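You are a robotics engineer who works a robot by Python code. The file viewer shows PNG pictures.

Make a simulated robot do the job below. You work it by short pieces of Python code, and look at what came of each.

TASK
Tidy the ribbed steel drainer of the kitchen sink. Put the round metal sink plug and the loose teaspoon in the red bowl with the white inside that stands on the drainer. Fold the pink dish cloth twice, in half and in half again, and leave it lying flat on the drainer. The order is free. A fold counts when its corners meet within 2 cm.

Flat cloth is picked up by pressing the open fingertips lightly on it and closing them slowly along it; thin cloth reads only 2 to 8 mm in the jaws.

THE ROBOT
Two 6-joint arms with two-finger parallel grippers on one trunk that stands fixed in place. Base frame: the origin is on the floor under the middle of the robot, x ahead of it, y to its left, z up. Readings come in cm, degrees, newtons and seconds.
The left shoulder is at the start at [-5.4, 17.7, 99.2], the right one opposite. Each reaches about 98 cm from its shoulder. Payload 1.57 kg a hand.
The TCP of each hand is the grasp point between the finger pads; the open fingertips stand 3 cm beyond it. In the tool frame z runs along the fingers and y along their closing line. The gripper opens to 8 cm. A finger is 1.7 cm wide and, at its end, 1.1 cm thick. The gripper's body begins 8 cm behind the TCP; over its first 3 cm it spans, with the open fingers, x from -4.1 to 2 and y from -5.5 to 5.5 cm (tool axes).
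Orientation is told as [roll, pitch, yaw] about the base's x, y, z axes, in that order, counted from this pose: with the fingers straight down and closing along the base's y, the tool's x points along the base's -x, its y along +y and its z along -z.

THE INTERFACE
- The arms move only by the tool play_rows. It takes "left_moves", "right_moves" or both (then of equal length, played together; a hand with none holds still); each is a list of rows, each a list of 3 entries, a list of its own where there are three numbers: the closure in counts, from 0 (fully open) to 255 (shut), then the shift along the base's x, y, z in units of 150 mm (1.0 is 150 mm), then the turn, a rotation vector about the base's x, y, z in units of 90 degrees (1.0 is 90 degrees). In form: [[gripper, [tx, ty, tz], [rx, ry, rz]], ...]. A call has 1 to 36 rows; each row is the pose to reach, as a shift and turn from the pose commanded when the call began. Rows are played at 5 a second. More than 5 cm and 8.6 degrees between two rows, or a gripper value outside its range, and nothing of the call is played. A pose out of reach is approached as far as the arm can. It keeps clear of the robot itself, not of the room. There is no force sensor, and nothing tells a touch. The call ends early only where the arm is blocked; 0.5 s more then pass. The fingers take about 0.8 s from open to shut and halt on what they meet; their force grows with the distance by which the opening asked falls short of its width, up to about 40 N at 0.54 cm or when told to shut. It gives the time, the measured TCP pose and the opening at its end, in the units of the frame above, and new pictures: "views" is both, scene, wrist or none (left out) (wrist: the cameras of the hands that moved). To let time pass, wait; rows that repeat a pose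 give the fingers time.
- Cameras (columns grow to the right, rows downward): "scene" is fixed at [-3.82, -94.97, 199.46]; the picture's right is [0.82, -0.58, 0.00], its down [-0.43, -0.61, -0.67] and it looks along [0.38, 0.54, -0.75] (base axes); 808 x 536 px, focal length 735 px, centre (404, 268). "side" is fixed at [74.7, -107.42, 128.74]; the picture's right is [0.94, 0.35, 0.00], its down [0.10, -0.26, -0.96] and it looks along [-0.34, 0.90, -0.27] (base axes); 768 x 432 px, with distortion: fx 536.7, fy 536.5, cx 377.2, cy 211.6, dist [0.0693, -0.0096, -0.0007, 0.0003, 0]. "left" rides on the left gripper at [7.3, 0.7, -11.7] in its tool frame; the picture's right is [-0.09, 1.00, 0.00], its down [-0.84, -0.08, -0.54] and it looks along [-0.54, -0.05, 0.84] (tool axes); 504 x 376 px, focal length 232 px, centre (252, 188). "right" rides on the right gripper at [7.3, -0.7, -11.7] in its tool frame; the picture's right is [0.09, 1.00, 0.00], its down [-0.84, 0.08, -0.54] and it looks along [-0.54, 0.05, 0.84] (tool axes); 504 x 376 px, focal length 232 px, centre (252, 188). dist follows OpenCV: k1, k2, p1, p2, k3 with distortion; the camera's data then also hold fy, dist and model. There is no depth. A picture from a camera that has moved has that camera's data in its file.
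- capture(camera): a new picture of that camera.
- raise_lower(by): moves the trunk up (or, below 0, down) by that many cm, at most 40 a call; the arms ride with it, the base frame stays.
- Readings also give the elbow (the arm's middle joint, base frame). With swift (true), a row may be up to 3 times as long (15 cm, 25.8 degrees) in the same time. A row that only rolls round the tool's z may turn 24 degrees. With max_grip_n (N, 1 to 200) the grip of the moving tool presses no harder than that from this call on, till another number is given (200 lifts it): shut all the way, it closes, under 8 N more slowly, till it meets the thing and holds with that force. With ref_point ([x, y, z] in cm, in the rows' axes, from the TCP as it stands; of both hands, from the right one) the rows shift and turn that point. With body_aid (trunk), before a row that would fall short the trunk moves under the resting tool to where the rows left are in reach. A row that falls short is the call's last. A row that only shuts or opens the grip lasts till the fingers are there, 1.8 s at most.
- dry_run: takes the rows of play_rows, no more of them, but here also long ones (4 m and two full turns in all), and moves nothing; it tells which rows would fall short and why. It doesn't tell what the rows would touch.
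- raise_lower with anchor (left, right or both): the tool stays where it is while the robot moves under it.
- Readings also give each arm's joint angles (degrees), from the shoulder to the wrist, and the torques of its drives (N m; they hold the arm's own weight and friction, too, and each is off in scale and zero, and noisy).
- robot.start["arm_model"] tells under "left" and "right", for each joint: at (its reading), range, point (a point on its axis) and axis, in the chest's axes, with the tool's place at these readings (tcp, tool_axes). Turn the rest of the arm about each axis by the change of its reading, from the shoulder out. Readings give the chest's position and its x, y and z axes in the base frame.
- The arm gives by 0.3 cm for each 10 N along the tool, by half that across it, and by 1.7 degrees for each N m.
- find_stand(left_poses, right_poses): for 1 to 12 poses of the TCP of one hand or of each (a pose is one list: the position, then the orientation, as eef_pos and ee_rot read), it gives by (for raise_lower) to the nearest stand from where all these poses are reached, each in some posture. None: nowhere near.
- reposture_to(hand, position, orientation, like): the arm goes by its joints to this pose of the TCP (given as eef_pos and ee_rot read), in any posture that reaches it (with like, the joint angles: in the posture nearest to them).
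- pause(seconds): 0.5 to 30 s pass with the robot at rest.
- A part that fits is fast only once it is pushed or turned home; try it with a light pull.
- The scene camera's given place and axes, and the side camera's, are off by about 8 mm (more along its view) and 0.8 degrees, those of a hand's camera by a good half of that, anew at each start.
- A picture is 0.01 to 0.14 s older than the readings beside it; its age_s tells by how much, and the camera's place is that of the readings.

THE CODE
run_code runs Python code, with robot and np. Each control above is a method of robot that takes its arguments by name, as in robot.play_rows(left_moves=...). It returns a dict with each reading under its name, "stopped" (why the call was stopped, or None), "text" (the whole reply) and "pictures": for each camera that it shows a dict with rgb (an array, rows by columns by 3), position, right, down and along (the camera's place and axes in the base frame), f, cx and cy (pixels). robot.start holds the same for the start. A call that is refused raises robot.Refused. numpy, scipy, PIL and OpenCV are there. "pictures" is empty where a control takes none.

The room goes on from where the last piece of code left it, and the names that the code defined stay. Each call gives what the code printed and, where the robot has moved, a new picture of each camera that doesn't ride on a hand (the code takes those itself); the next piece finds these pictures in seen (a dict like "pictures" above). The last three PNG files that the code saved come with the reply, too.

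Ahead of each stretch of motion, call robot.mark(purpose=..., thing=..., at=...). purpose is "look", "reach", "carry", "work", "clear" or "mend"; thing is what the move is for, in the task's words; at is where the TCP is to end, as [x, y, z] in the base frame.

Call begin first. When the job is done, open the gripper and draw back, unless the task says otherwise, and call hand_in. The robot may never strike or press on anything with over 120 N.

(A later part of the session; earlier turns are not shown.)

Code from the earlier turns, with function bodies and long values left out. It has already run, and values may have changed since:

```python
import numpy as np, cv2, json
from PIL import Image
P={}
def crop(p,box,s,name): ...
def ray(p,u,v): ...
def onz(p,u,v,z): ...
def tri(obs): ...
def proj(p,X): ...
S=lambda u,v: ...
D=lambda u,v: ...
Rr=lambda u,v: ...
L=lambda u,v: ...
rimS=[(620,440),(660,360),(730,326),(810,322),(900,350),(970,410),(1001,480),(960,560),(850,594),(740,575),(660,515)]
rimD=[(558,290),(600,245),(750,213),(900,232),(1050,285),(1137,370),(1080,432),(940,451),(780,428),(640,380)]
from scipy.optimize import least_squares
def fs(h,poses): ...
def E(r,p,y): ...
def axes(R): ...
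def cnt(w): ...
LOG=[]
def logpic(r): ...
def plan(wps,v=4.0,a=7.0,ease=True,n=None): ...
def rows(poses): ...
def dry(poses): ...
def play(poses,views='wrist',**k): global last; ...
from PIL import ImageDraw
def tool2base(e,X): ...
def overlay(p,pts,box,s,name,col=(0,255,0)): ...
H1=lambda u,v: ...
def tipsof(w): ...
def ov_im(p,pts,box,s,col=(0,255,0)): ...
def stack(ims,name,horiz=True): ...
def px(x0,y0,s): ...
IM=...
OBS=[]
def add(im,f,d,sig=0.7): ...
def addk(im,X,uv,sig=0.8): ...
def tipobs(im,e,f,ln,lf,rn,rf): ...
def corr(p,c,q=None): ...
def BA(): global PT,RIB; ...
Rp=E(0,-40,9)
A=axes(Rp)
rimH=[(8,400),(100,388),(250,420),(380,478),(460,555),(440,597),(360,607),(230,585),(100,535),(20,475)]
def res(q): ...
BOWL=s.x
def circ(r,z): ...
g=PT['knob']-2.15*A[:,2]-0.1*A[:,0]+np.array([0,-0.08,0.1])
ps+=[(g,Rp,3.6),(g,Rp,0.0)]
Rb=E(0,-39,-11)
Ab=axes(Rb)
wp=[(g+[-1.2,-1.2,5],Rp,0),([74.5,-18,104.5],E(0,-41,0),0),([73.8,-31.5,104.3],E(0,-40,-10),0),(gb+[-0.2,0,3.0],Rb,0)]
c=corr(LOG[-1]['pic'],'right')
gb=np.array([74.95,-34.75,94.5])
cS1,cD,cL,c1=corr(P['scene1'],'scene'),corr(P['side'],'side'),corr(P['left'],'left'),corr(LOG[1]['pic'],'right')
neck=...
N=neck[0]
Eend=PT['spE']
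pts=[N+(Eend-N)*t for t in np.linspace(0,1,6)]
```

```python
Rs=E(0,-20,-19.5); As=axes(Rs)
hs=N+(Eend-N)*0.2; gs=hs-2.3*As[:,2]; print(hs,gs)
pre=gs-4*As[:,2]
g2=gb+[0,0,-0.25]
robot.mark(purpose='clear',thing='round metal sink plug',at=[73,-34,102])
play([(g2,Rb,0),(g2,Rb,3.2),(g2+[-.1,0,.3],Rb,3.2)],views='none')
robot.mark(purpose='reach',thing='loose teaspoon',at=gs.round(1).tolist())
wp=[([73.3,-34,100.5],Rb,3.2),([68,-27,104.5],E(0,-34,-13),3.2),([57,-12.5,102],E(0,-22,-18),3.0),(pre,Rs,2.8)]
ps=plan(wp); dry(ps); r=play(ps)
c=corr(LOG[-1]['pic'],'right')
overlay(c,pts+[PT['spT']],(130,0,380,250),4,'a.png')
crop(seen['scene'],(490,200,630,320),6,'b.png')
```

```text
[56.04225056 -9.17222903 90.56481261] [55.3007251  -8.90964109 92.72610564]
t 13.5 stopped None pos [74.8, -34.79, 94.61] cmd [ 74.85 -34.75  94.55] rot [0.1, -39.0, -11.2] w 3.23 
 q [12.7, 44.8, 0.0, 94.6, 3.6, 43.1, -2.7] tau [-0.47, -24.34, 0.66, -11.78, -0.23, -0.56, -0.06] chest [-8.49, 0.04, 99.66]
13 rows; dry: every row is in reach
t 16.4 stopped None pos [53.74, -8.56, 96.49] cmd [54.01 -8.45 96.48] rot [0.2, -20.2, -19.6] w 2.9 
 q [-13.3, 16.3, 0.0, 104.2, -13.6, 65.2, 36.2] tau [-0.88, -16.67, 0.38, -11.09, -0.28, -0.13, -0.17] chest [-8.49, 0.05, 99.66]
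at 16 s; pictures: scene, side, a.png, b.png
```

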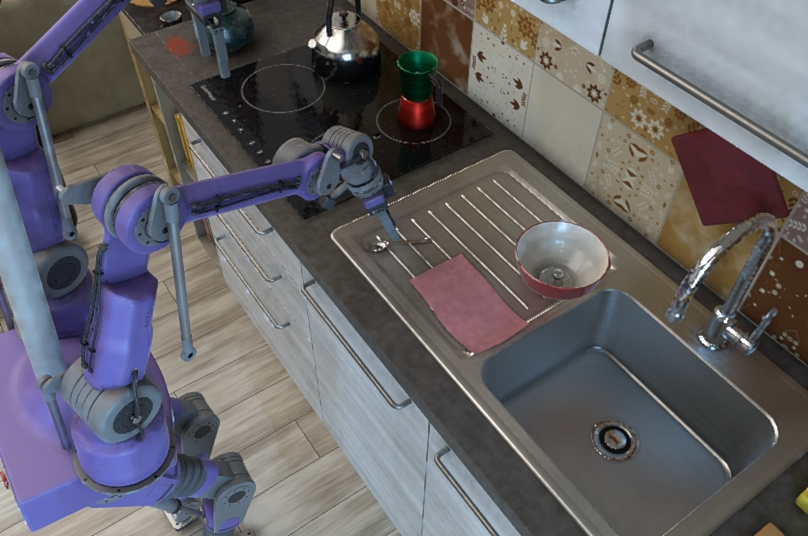

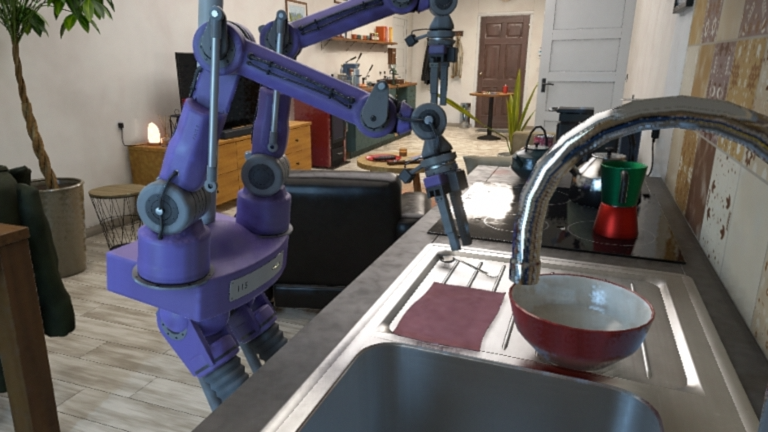

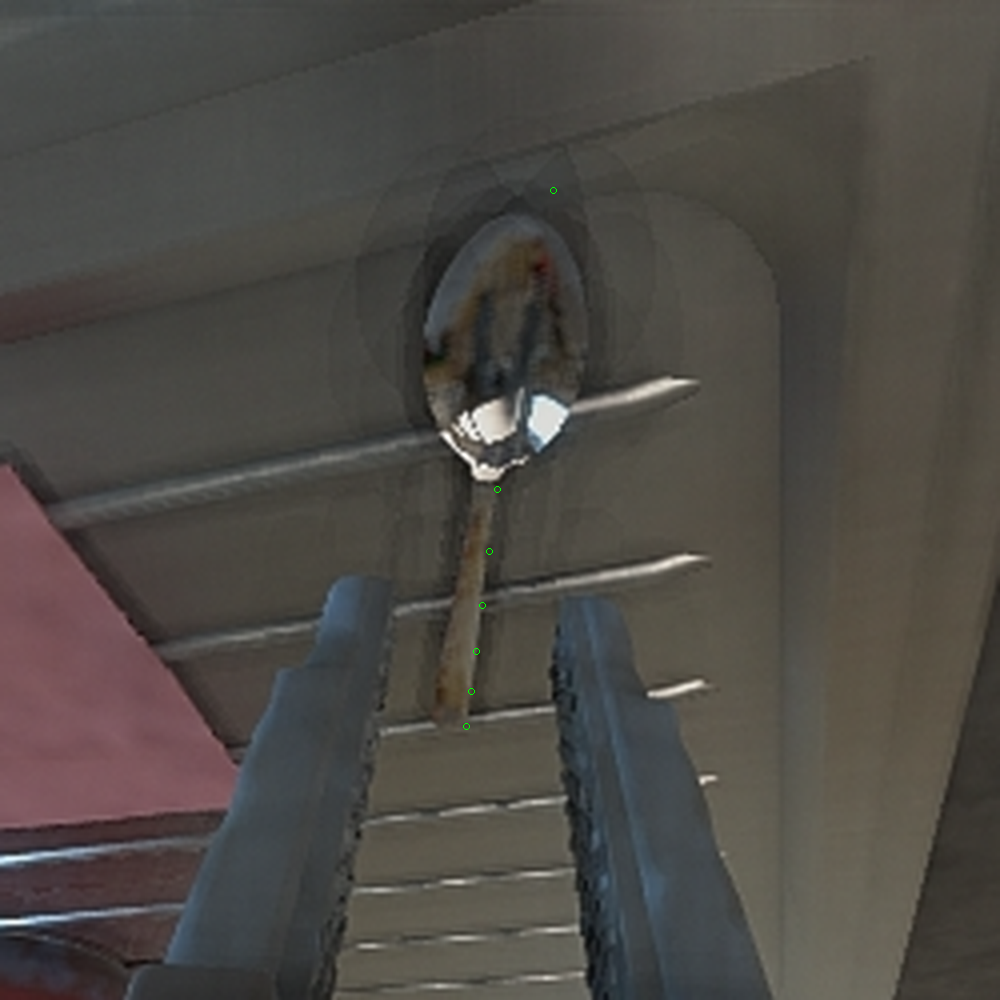

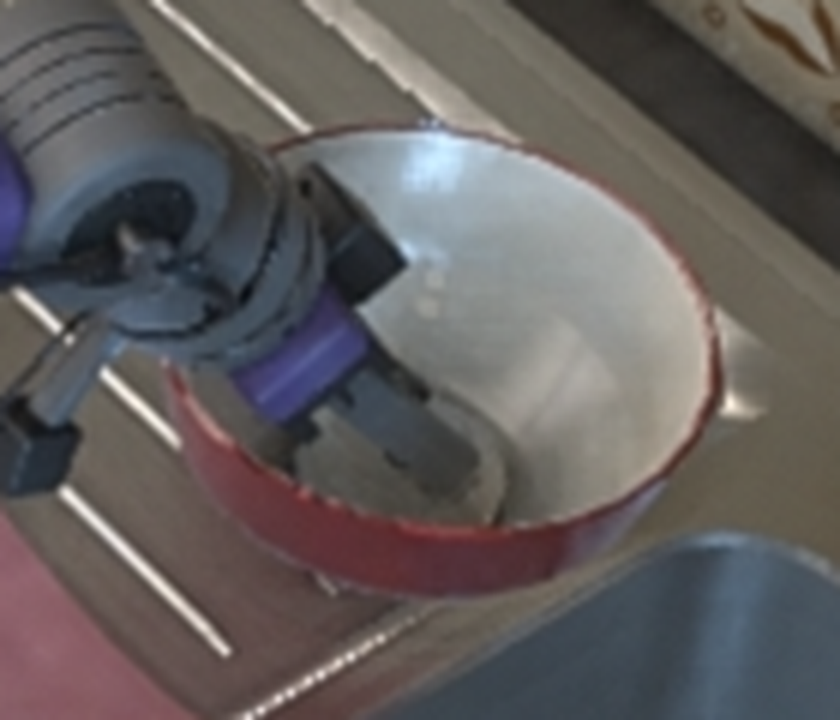

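```python
IM['H6']=(LOG[-1]['pic'],'right'); print(len(LOG))
add('H6',px(130,0,4),dict(spE=(450,728),spT=(520,212),r1L=(699,382),r2L=(708,558),r3L=(710,684),r4L=(719,779),NL=(8,464),neck=(485,488)))
add('S',px(325,170,7),dict(neck=(462,510)),1.2);add('L',px(0,130,8),dict(neck=(592,458)));add('H1',px(0,0,3),dict(neck=(1022,42)),1.2);add('D',px(370,220,4),dict(neck=(348,160)),1.2)
OBS[:]=[o for o in OBS if not(o[0]=='S' and isinstance(o[1],str) and o[1]=='spT')]
BA()
N=PT['neck'];Eend=PT['spE'];print(np.degrees(np.arctan2(*(Eend-N)[1::-1])), np.linalg.norm(Eend-PT['spT']))
```

```text
7
scene [-0.56 -0.58  0.93 -0.11  0.37 -1.07]
side [ 0.05 -0.6   1.2  -0.17 -0.18 -0.35]
left [ 0.04  0.28  0.02  0.12 -0.68  0.07]
right [ 0.09  0.45 -0.76 -0.47  0.27 -0.46]
ribs x1,dx,yL,yR,z,skew,dz [ 5.3586e+01  4.4830e+00 -4.5360e+00 -3.6651e+01  8.9647e+01  2.0000e-03
 -6.3000e-02] [0.1  0.02 0.05 0.13 0.1  0.   0.13]
FL [ 64.8  -18.62  90.21] [0.13 0.09 0.13]
FR [ 64.22 -39.85  90.53] [0.17 0.2  0.2 ]
NL [ 52.09 -18.41  89.99] [0.1  0.11 0.12]
knob [78.6  -5.44 91.98] [0.18 0.07 0.12]
neck [54.14 -8.76 90.94] [0.11 0.07 0.14]
spE [ 62.38 -11.75  90.08] [0.16 0.11 0.16]
spT [49.37 -7.03 90.82] [0.12 0.07 0.23]
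rms 0.71 [('H6', 'r3L', [3.5, 0.4]), ('H6', 'r4L', [3.0, 0.5]), ('H1', 'neck', [-0.1, -2.0])]
-19.95719144819982 13.85735936297101
at 16 s; pictures: none, as the robot has not moved
```

```python
hs=N+(Eend-N)*0.21+[0,0,-0.08]; gs=hs-2.25*As[:,2]; print(hs,gs)
robot.mark(purpose='reach',thing='loose teaspoon',at=gs.round(1).tolist())
ps=plan([(gs,Rs,2.4)],v=2.5)+[(gs,Rs,2.4),(gs,Rs,0.0)]
r=play(ps,max_grip_n=25)
crop(LOG[-1]['pic'],(130,0,380,250),4,'a.png')
s=robot.capture(camera='scene')['pictures']['scene']; crop(s,(490,200,630,320),6,'b.png')
```

```text
[55.86675504 -9.38474057 90.68178306] [55.14134969 -9.12786106 92.79609145]
t 18.8 stopped None pos [54.95, -9.08, 92.98] cmd [55.14 -9.13 92.8 ] rot [0.0, -20.0, -19.4] w 0.5 
 q [-12.3, 20.6, 0.0, 109.2, -13.2, 65.3, 35.2] tau [0.33, -17.73, 0.81, -8.34, -0.48, 0.33, -0.16] chest [-8.52, 0.06, 99.65]
at 19 s; pictures: scene, side, a.png, b.png
```

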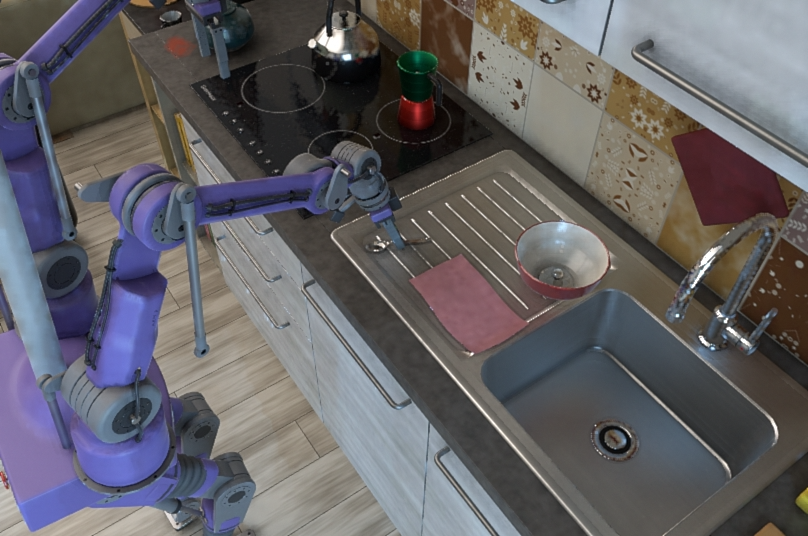

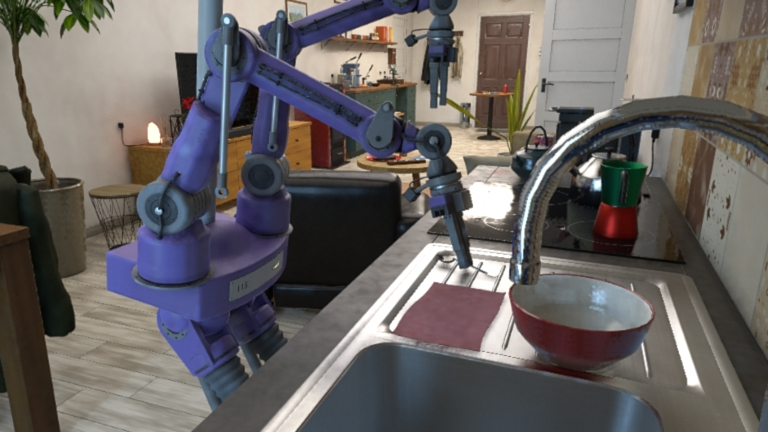

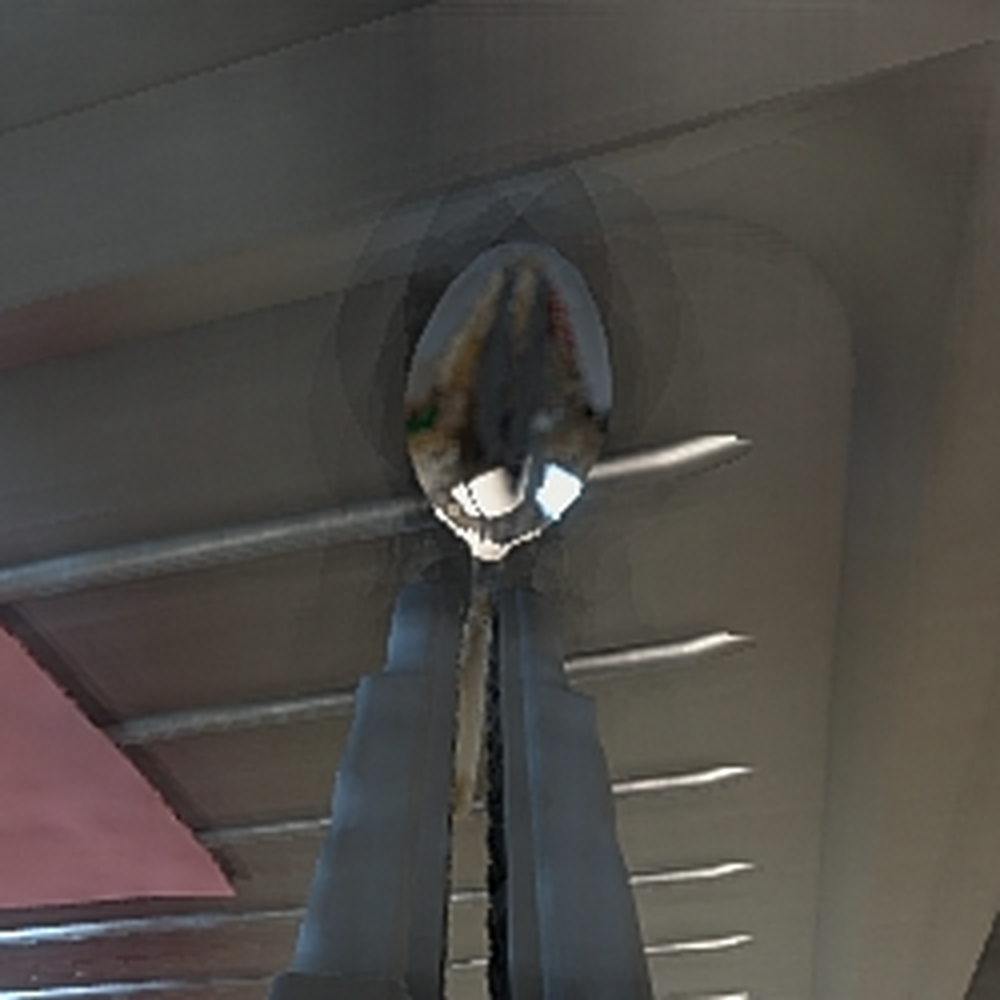

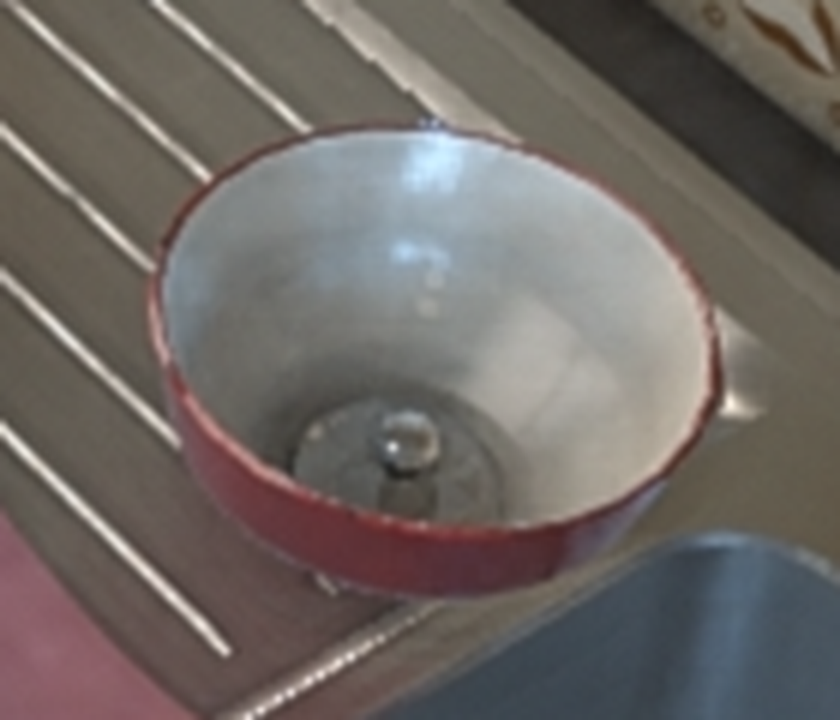

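```python
IM['H7']=(LOG[7]['pic'],'right')
add('H7',px(130,0,4),dict(r1L=(750,440),r2L=(750,637),r3L=(752,770),r4L=(753,865),r5L=(752,938),FL=(236,895)),0.9)
OBS[:]=[o for o in OBS if not(o[0]=='H6' and isinstance(o[1],str) and o[1] in('r3L','r4L'))]
BA()
cS,cD,c1,c4=corr(P['scene'],'scene'),corr(P['side'],'side'),corr(LOG[1]['pic'],'right'),corr(LOG[4]['pic'],'right')
rim4=[(232,358),(300,290),(420,257),(560,252),(700,262),(850,302),(950,360),(987,420),(930,488),(800,524),(620,534),(440,505),(300,452)]
def res(q):
    out=[]
    for c,F,l in((cS,px(360,140,4),rimS),(cD,px(370,220,4),rimD),(c1,px(0,0,3),rimH),(c4,px(0,0,2.5),rim4)):
        for u,v in l:
            X=onz(c,*F(u,v),q[2]); out.append(np.hypot(X[0]-q[0],X[1]-q[1])-q[3])
    return out
s=least_squares(res,[76,-32,96,8],loss='soft_l1',f_scale=.2);print('bowl',s.x,np.round(s.fun,2)); BOWL=s.x
e=LOG[7]; inT=lambda X:(np.array(X)-e['p'])@axes(e['R'])
sT,sE=inT(PT['spT']),inT(PT['spE']); print(sT,sE)
Rq=E(0,-38,-12); Aq=axes(Rq); fw=np.array([np.cos(np.radians(-12)),np.sin(np.radians(-12)),0])
mid=np.array([BOWL[0],BOWL[1],94.9])+0.45*fw+2.2*Aq[:,1]
gq=mid-Aq@((sT+sE)/2); print(gq)
for X in (sT,sE):
    Y=gq+Aq@X; print(Y.round(2),np.hypot(*(Y-BOWL[:3])[:2]).round(2))
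wp=[(gs+[0.6,-0.6,5],E(0,-22,-19),0),([65,-21,104],E(0,-33,-14),0),(gq+[-0.5,0.3,7.5],Rq,0),(gq+[0,0,3.5],Rq,0),(gq,Rq,0)]
dry(plan(wp,v=3.4))
```

```text
scene [-0.58 -0.6   1.02 -0.12  0.38 -1.09]
side [ 0.02 -0.72  1.26 -0.24 -0.16 -0.35]
left [ 0.05  0.28  0.03  0.12 -0.7   0.08]
right [ 0.1   0.45 -0.78 -0.48  0.26 -0.53]
ribs x1,dx,yL,yR,z,skew,dz [ 5.3568e+01  4.4830e+00 -4.5470e+00 -3.6650e+01  8.9639e+01  2.0000e-03
 -6.0000e-03] [0.09 0.02 0.04 0.13 0.09 0.   0.13]
FL [ 64.77 -18.65  90.27] [0.12 0.08 0.11]
FR [ 64.2  -39.85  90.58] [0.16 0.2  0.19]
NL [ 52.09 -18.42  90.  ] [0.1  0.11 0.12]
knob [78.58 -5.45 91.99] [0.17 0.07 0.12]
neck [54.13 -8.76 90.95] [0.1  0.07 0.14]
spE [ 62.37 -11.76  90.09] [0.16 0.11 0.16]
spT [49.36 -7.03 90.83] [0.11 0.07 0.23]
rms 0.68 [('H1', 'neck', [-0.0, -1.9]), ('H7', 'r4L', [2.1, 0.6]), ('H7', 'r5L', [3.1, 0.5])]
bowl [ 75.93085798 -34.64850953  97.96423516   8.73363927] [ 0.31  0.2   0.21  0.16 -0.01 -0.23  0.01 -0.03 -0.13 -0.01 -0.13  0.18
 -0.12  0.32  0.16  0.02  0.03  0.03  0.15  0.06  0.24 -0.05 -0.06 -0.18
 -0.17  0.01  0.14 -0.11 -0.29 -0.25 -0.44  0.15  0.11  0.09 -0.    0.01
 -0.08 -0.19 -0.2  -0.3  -0.55  0.18  0.05  0.23]
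[ 6.33456296  0.07426811 -0.0157881 ] [-6.42079602 -0.06471815  5.41676204]
[ 75.16794921 -32.24208061  97.00146758]
[ 70.29 -31.13  93.11] 6.65
[ 83.37 -34.05  96.69] 7.46
15 rows; dry: every row is in reach
at 19 s; pictures: scene, side
```

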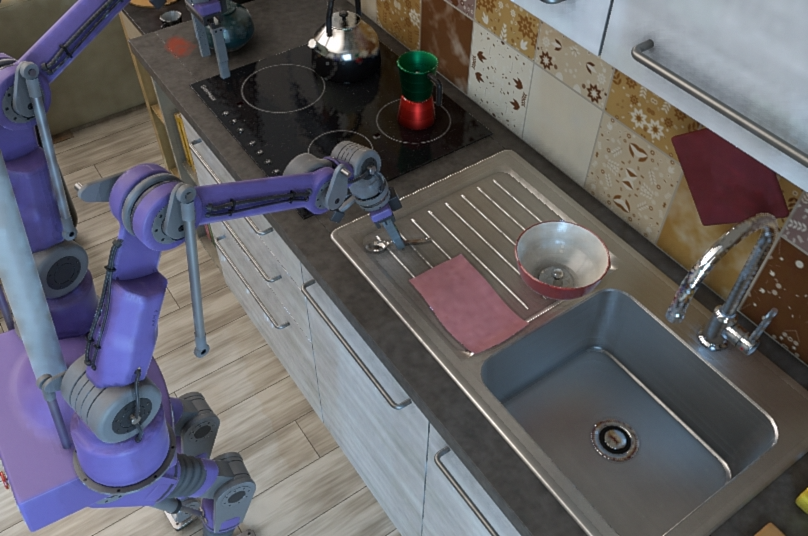

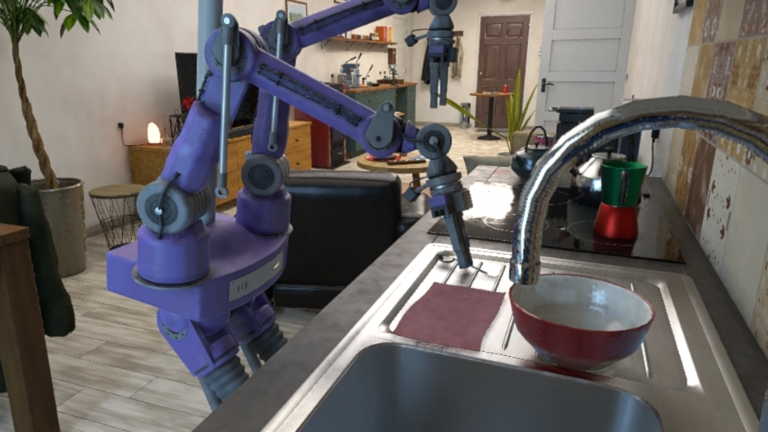

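```python
robot.mark(purpose='carry',thing='loose teaspoon',at=gq.round(1).tolist())
wp=[(gs+[0.6,-0.6,5],E(0,-22,-19),0),([65,-21,104.3],E(0,-33,-14),0),(gq+[-0.8,0.5,7.5],Rq,0),(gq+[0,0,3.5],Rq,0),(gq,Rq,0)]
r=play(plan(wp,v=3.2),views='both')
crop(LOG[-1]['pic'],(60,0,440,260),3,'a.png')
s=robot.capture(camera='scene')['pictures']['scene'];d=robot.capture(camera='side')['pictures']['side']
stack([ov_im(s,[[0,0,0]],(500,200,620,310),6),ov_im(d,[[0,0,0]],(500,250,660,380),5)],'b.png')
```

```text
t 22.4 stopped None pos [75.03, -32.39, 97.16] cmd [ 75.17 -32.24  97.  ] rot [0.2, -37.8, -12.2] w 0.51 
 q [10.5, 44.0, 0.0, 90.2, 0.4, 44.2, 2.0] tau [-0.39, -24.31, 0.47, -11.08, -0.11, -0.08, -0.12] chest [-8.49, 0.04, 99.66]
at 22 s; pictures: scene, side, a.png, _t.png, b.png
```

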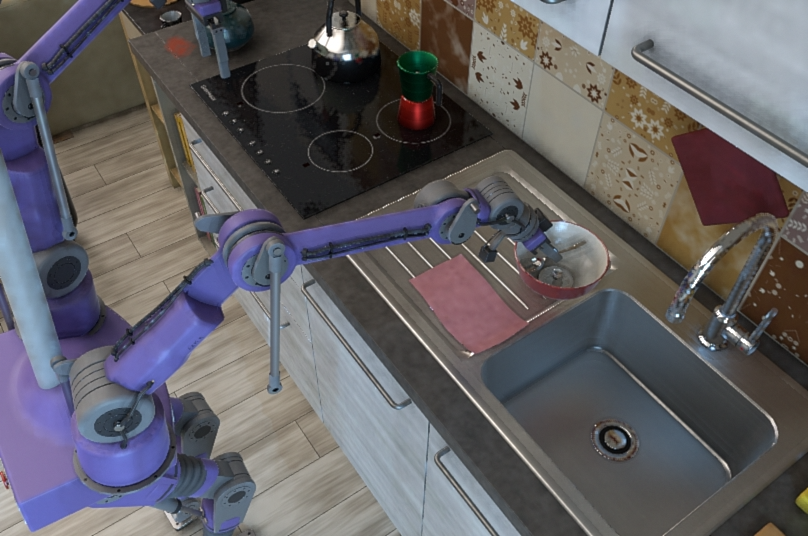

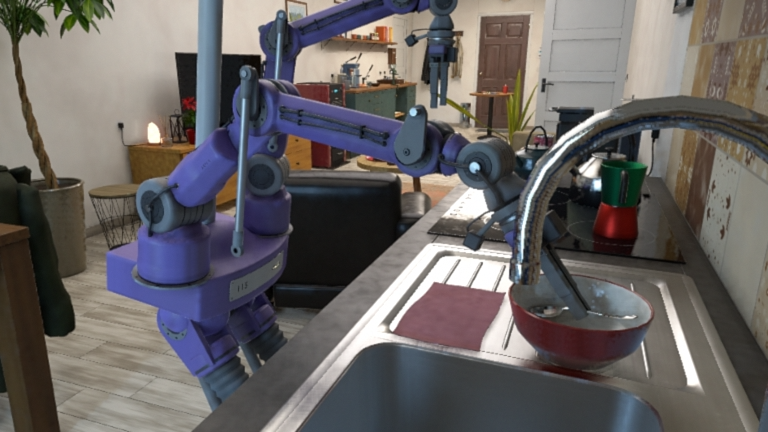

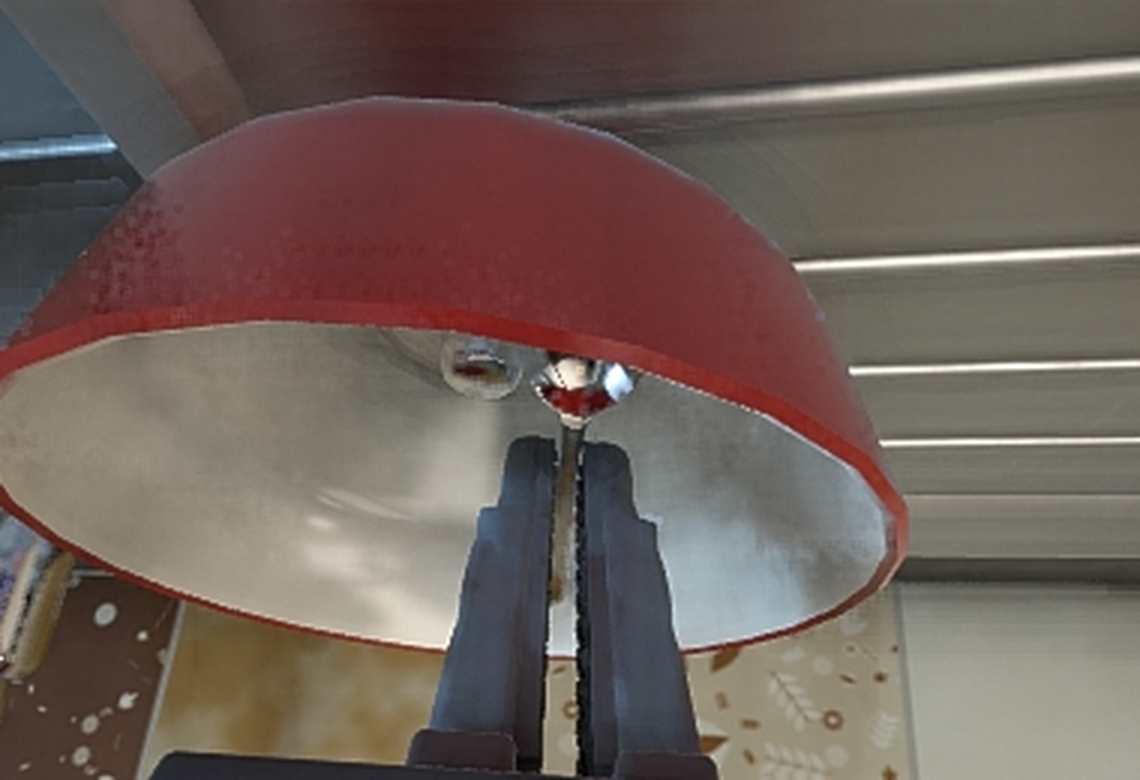

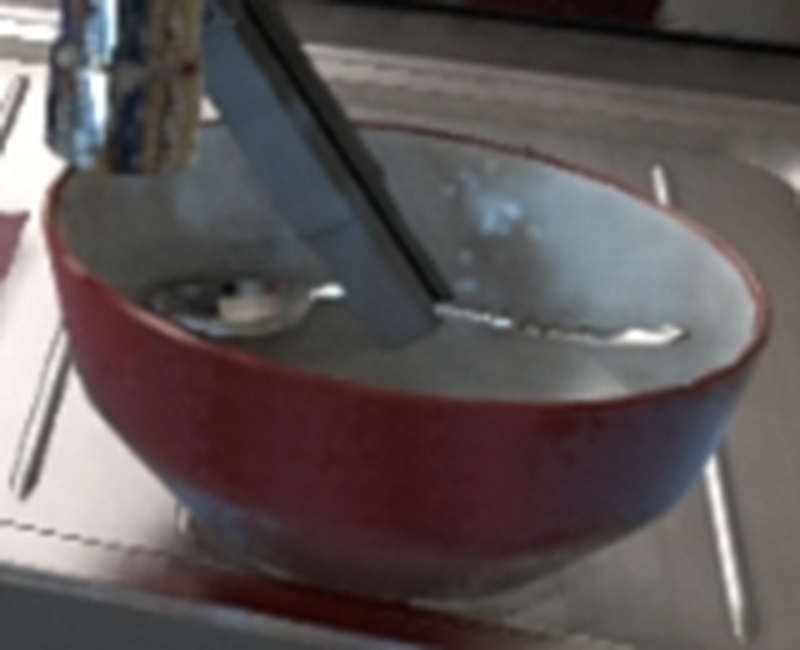

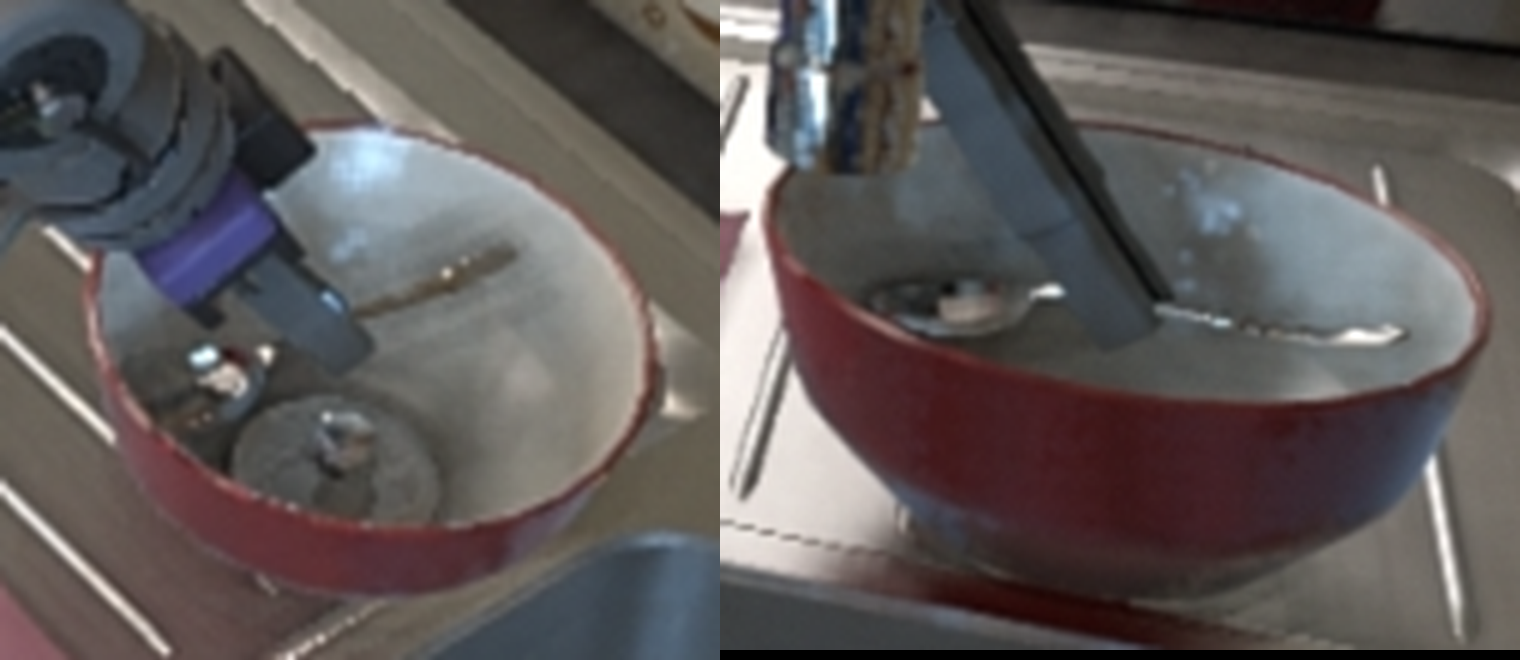

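```python
def ortho(p,z,x0=46,x1=72,y0=-44,y1=-2,s=25):
    # top view: picture up = +x, picture right = -y
    xs=x1-(np.arange(int((x1-x0)*s))+.5)/s; ys=y1-(np.arange(int((y1-y0)*s))+.5)/s
    X,Y=np.meshgrid(xs,ys,indexing='ij'); uv=proj(p,np.c_[X.ravel(),Y.ravel(),np.full(X.size,z)]).astype(np.float32).reshape(X.shape+(2,))
    im=Image.fromarray(cv2.remap(p['rgb'],uv[...,0],uv[...,1],cv2.INTER_CUBIC)); d=ImageDraw.Draw(im)
    for x in range(int(np.ceil(x0)),int(x1)+1):
        for y in range(int(np.ceil(y0)),int(y1)+1):
            if x%2==0 and y%2==0:
                u,v=(y1-y)*s,(x1-x)*s; d.ellipse([u-1,v-1,u+1,v+1],fill=(0,255,0))
        if x%2==0: d.text((2,(x1-x)*s-5),str(x),fill=(255,255,0))
    for y in range(int(np.ceil(y0)),int(y1)+1):
        if y%2==0: d.text(((y1-y)*s-8,2),str(y),fill=(255,255,0))
    return im
kw=dict(x0=47,x1=69,y0=-43,y1=-15,s=26)
stack([ortho(cS,90.15,**kw),ortho(corr(P['right'],'right'),90.15,**kw)],'a.png')
stack([ortho(cD,90.15,**kw),ortho(c1,90.15,**kw)],'b.png')
```

```text
at 22 s; pictures: a.png, b.png
```

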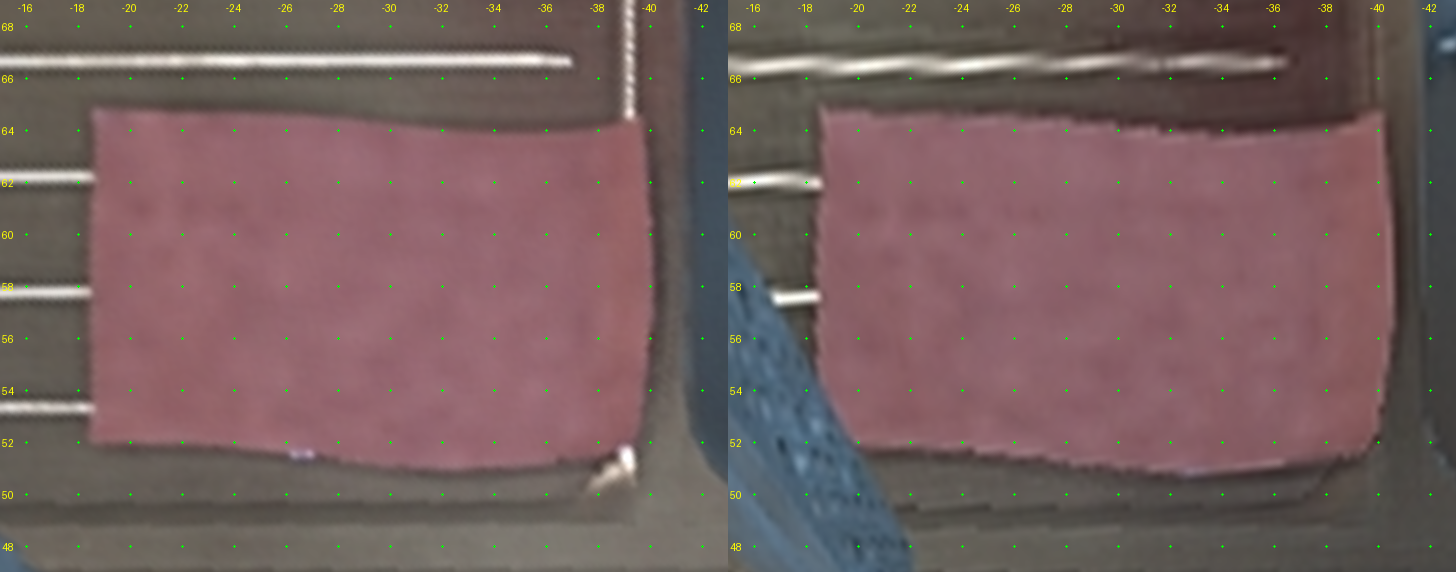

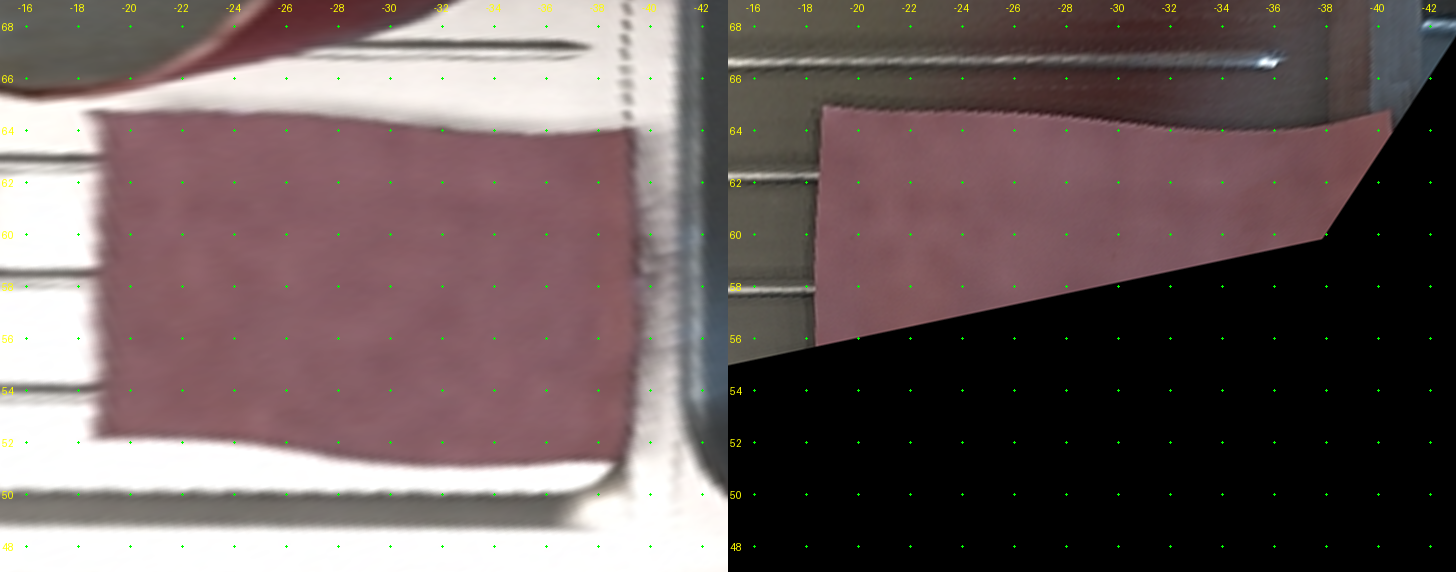

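```python
robot.mark(purpose='clear',thing='loose teaspoon',at=[73,-31.8,102])
play([(gq,Rq,2.0),(gq+[-.1,0,.3],Rq,2.0)],views='none')
Rc=E(0,0,0); pc=np.array([57.9,-29.25,93.0])
robot.mark(purpose='reach',thing='pink dish cloth',at=pc.tolist())
wp=[([73,-31.8,101.5],E(0,-36,-11),2.0),([66.5,-30.5,104],E(0,-22,-7),3.2),([59.3,-29.4,101.5],E(0,-5,-1.5),4.4),(pc+[0,0,2.5],Rc,4.4)]
ps=plan(wp,v=3.5); dry(ps); r=play(ps)
crop(LOG[-1]['pic'],(0,0,504,376),2.5,'a.png')
s=robot.capture(camera='scene')['pictures']['scene']; crop(s,(400,190,630,370),5,'b.png')
```

```text
t 23.5 stopped None pos [74.95, -32.17, 97.36] cmd [ 75.07 -32.24  97.3 ] rot [0.2, -37.8, -12.2] w 2.05 
 q [10.4, 43.8, 0.0, 89.9, 0.3, 44.2, 2.2] tau [0.33, -24.82, 0.77, -11.78, -0.09, -0.61, -0.15] chest [-8.49, 0.05, 99.65]
10 rows; dry: every row is in reach
t 25.9 stopped None pos [57.86, -29.29, 95.37] cmd [ 57.9  -29.25  95.5 ] rot [0.1, 0.0, 0.1] w 4.33 
 q [11.1, 34.7, 0.0, 92.3, 1.6, 82.1, -11.3] tau [-0.11, -21.31, 0.77, -11.72, -0.11, 0.1, -0.14] chest [-8.48, 0.03, 99.66]
at 26 s; pictures: scene, side, a.png, b.png
```

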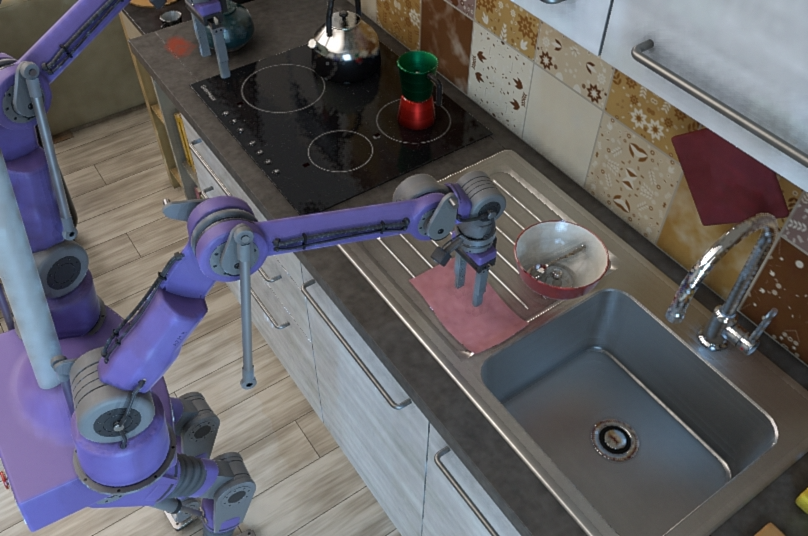

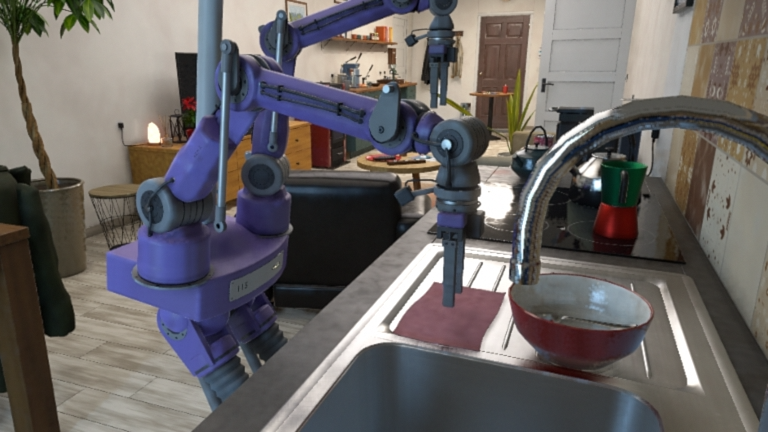

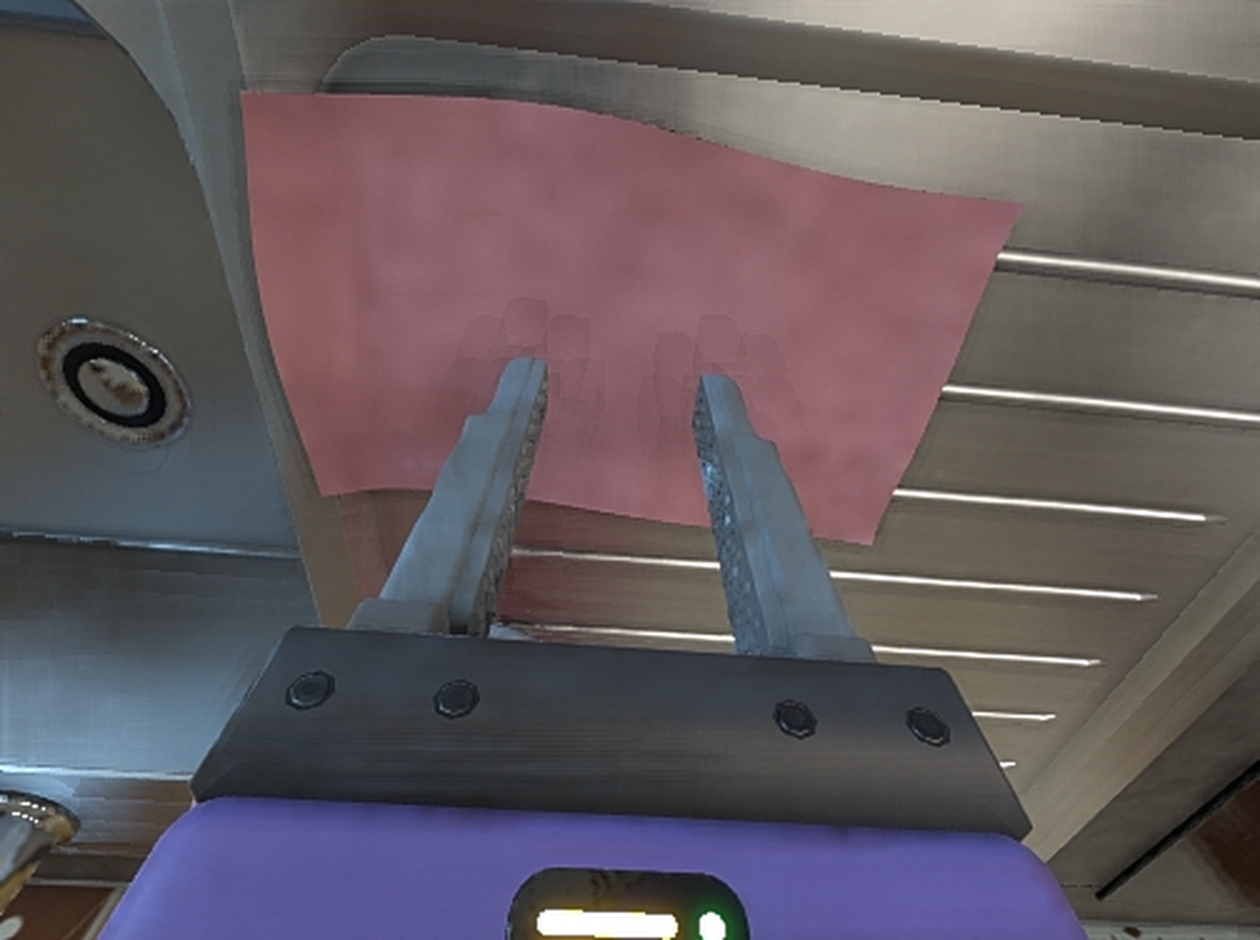

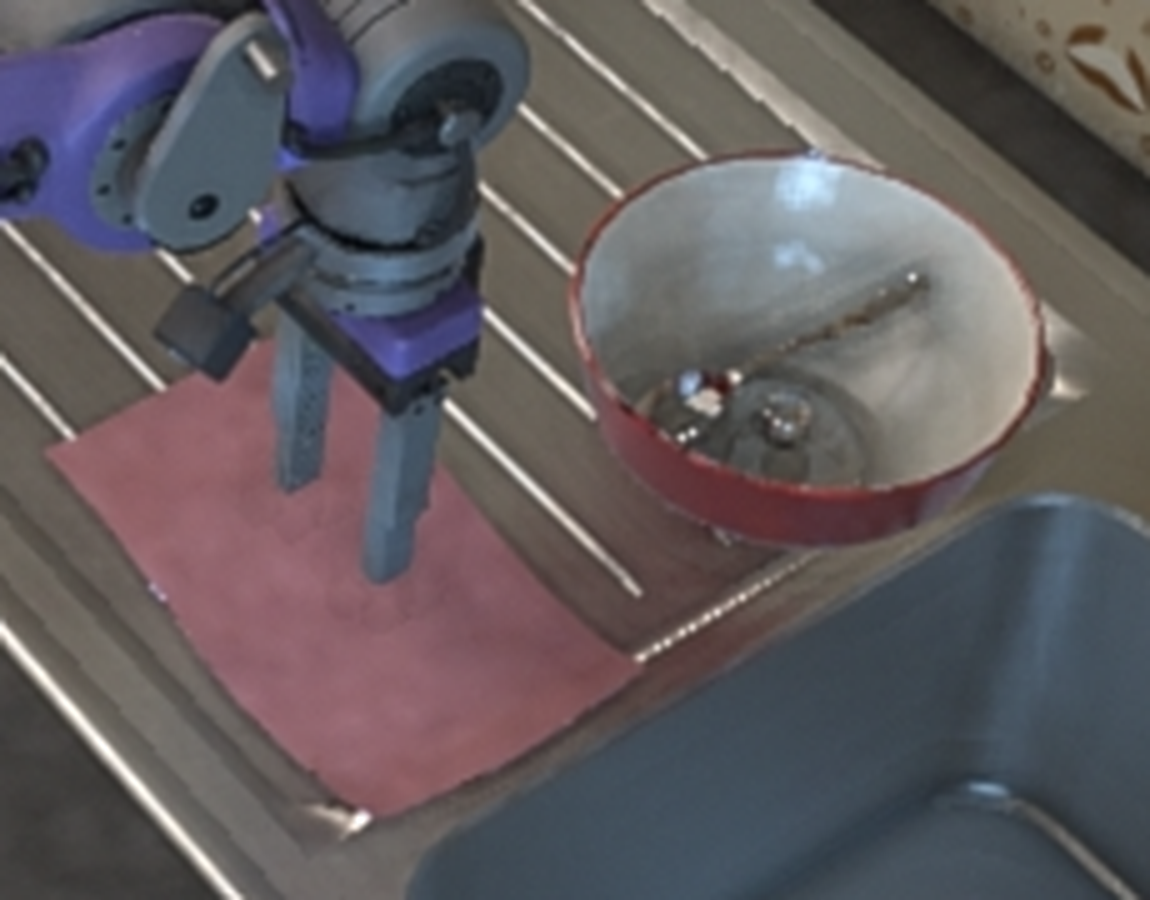

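```python
IM['H9']=(LOG[-1]['pic'],'right')
add('H9',px(0,0,2.5),dict(NR=(241,91),NL=(1023,205),FL=(873,545),FR=(322,497),r3L=(1226,520),r4L=(1160,597),r5L=(1103,663),r6L=(1056,717)))
add('S',px(360,140,4),dict(NR=(452,858)),1.5); add('D',px(370,220,4),dict(NR=(90,450)),1.2); add('H0',px(170,130,8),dict(NR=(415,388)),1.5)
BA()
print(np.mean([PT[k] for k in('NL','FL','FR','NR')],0))
ortho(corr(LOG[-1]['pic'],'right'),90.1,**dict(kw,s=36)).save('a.png')
```

```text
scene [-0.46 -0.68  0.86 -0.16  0.33 -1.14]
side [-0.08 -0.78  1.4  -0.28 -0.12 -0.33]
left [ 0.05  0.29  0.03  0.15 -0.73  0.1 ]
right [ 0.06  0.45 -0.93 -0.54  0.34 -0.41]
ribs x1,dx,yL,yR,z,skew,dz [ 5.3513e+01  4.4790e+00 -4.5440e+00 -3.6653e+01  8.9640e+01  0.0000e+00
  1.9000e-02] [0.08 0.01 0.05 0.11 0.07 0.   0.11]
FL [ 64.74 -18.68  90.25] [0.09 0.07 0.1 ]
FR [ 64.14 -40.02  90.73] [0.11 0.1  0.14]
NL [ 52.06 -18.49  89.96] [0.05 0.06 0.08]
NR [ 51.5  -39.72  90.69] [0.06 0.1  0.17]
knob [78.52 -5.47 92.01] [0.15 0.08 0.11]
neck [54.07 -8.74 90.98] [0.09 0.07 0.12]
spE [ 62.32 -11.75  90.13] [0.15 0.12 0.15]
spT [49.29 -7.01 90.84] [0.11 0.07 0.22]
rms 0.71 [('H1', 'r1L', [-2.2, -0.4]), ('H7', 'r4L', [1.8, -0.3]), ('H7', 'r5L', [2.7, -0.4])]
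[ 58.11011815 -29.23013888  90.40882845]
at 26 s; pictures: a.png
```

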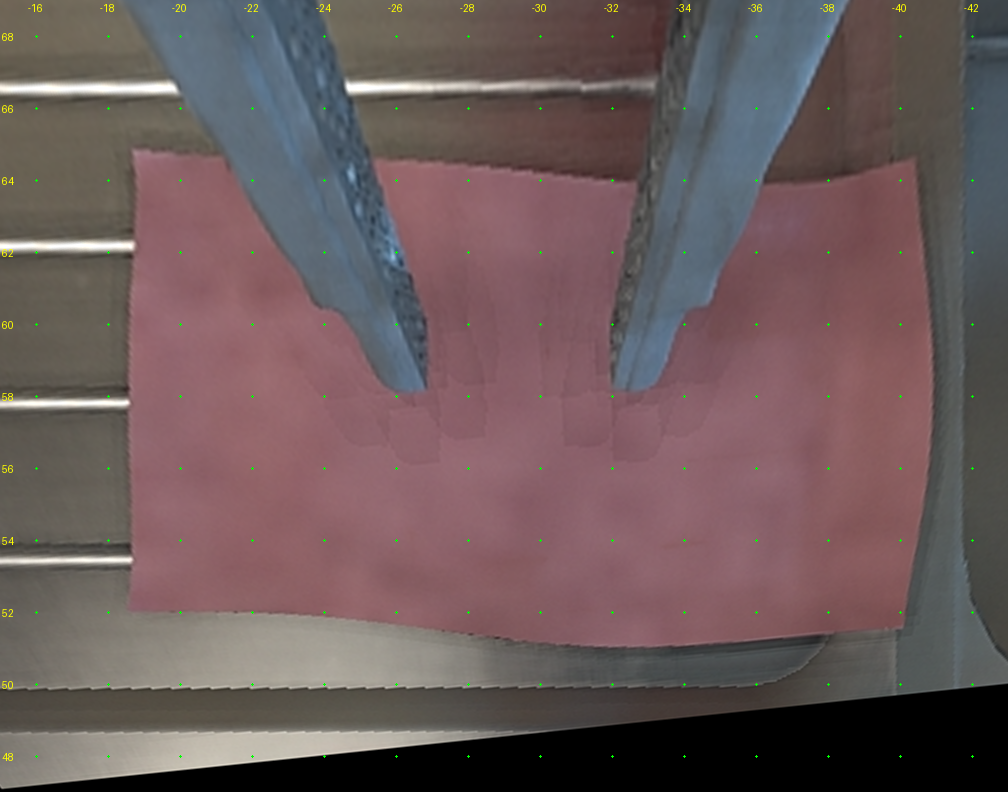

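```python
pc=np.array([57.95,-29.3,93.05])
robot.mark(purpose='reach',thing='pink dish cloth',at=pc.tolist())
r=play([(pc+[0,0,1.3],Rc,4.4),(pc+[0,0,.5],Rc,4.4),(pc+[0,0,.15],Rc,4.4),(pc,Rc,4.4)])
crop(LOG[-1]['pic'],(60,20,440,260),3,'a.png')
```

```text
t 27.0 stopped None pos [57.88, -29.34, 93.13] cmd [ 57.95 -29.3   93.05] rot [0.1, 0.0, 0.1] w 4.33 
 q [11.0, 35.7, 0.0, 95.8, 1.7, 82.1, -11.2] tau [-0.15, -21.5, 0.35, -11.17, -0.18, 0.04, -0.17] chest [-8.49, 0.04, 99.66]
at 27 s; pictures: scene, side, a.png
```

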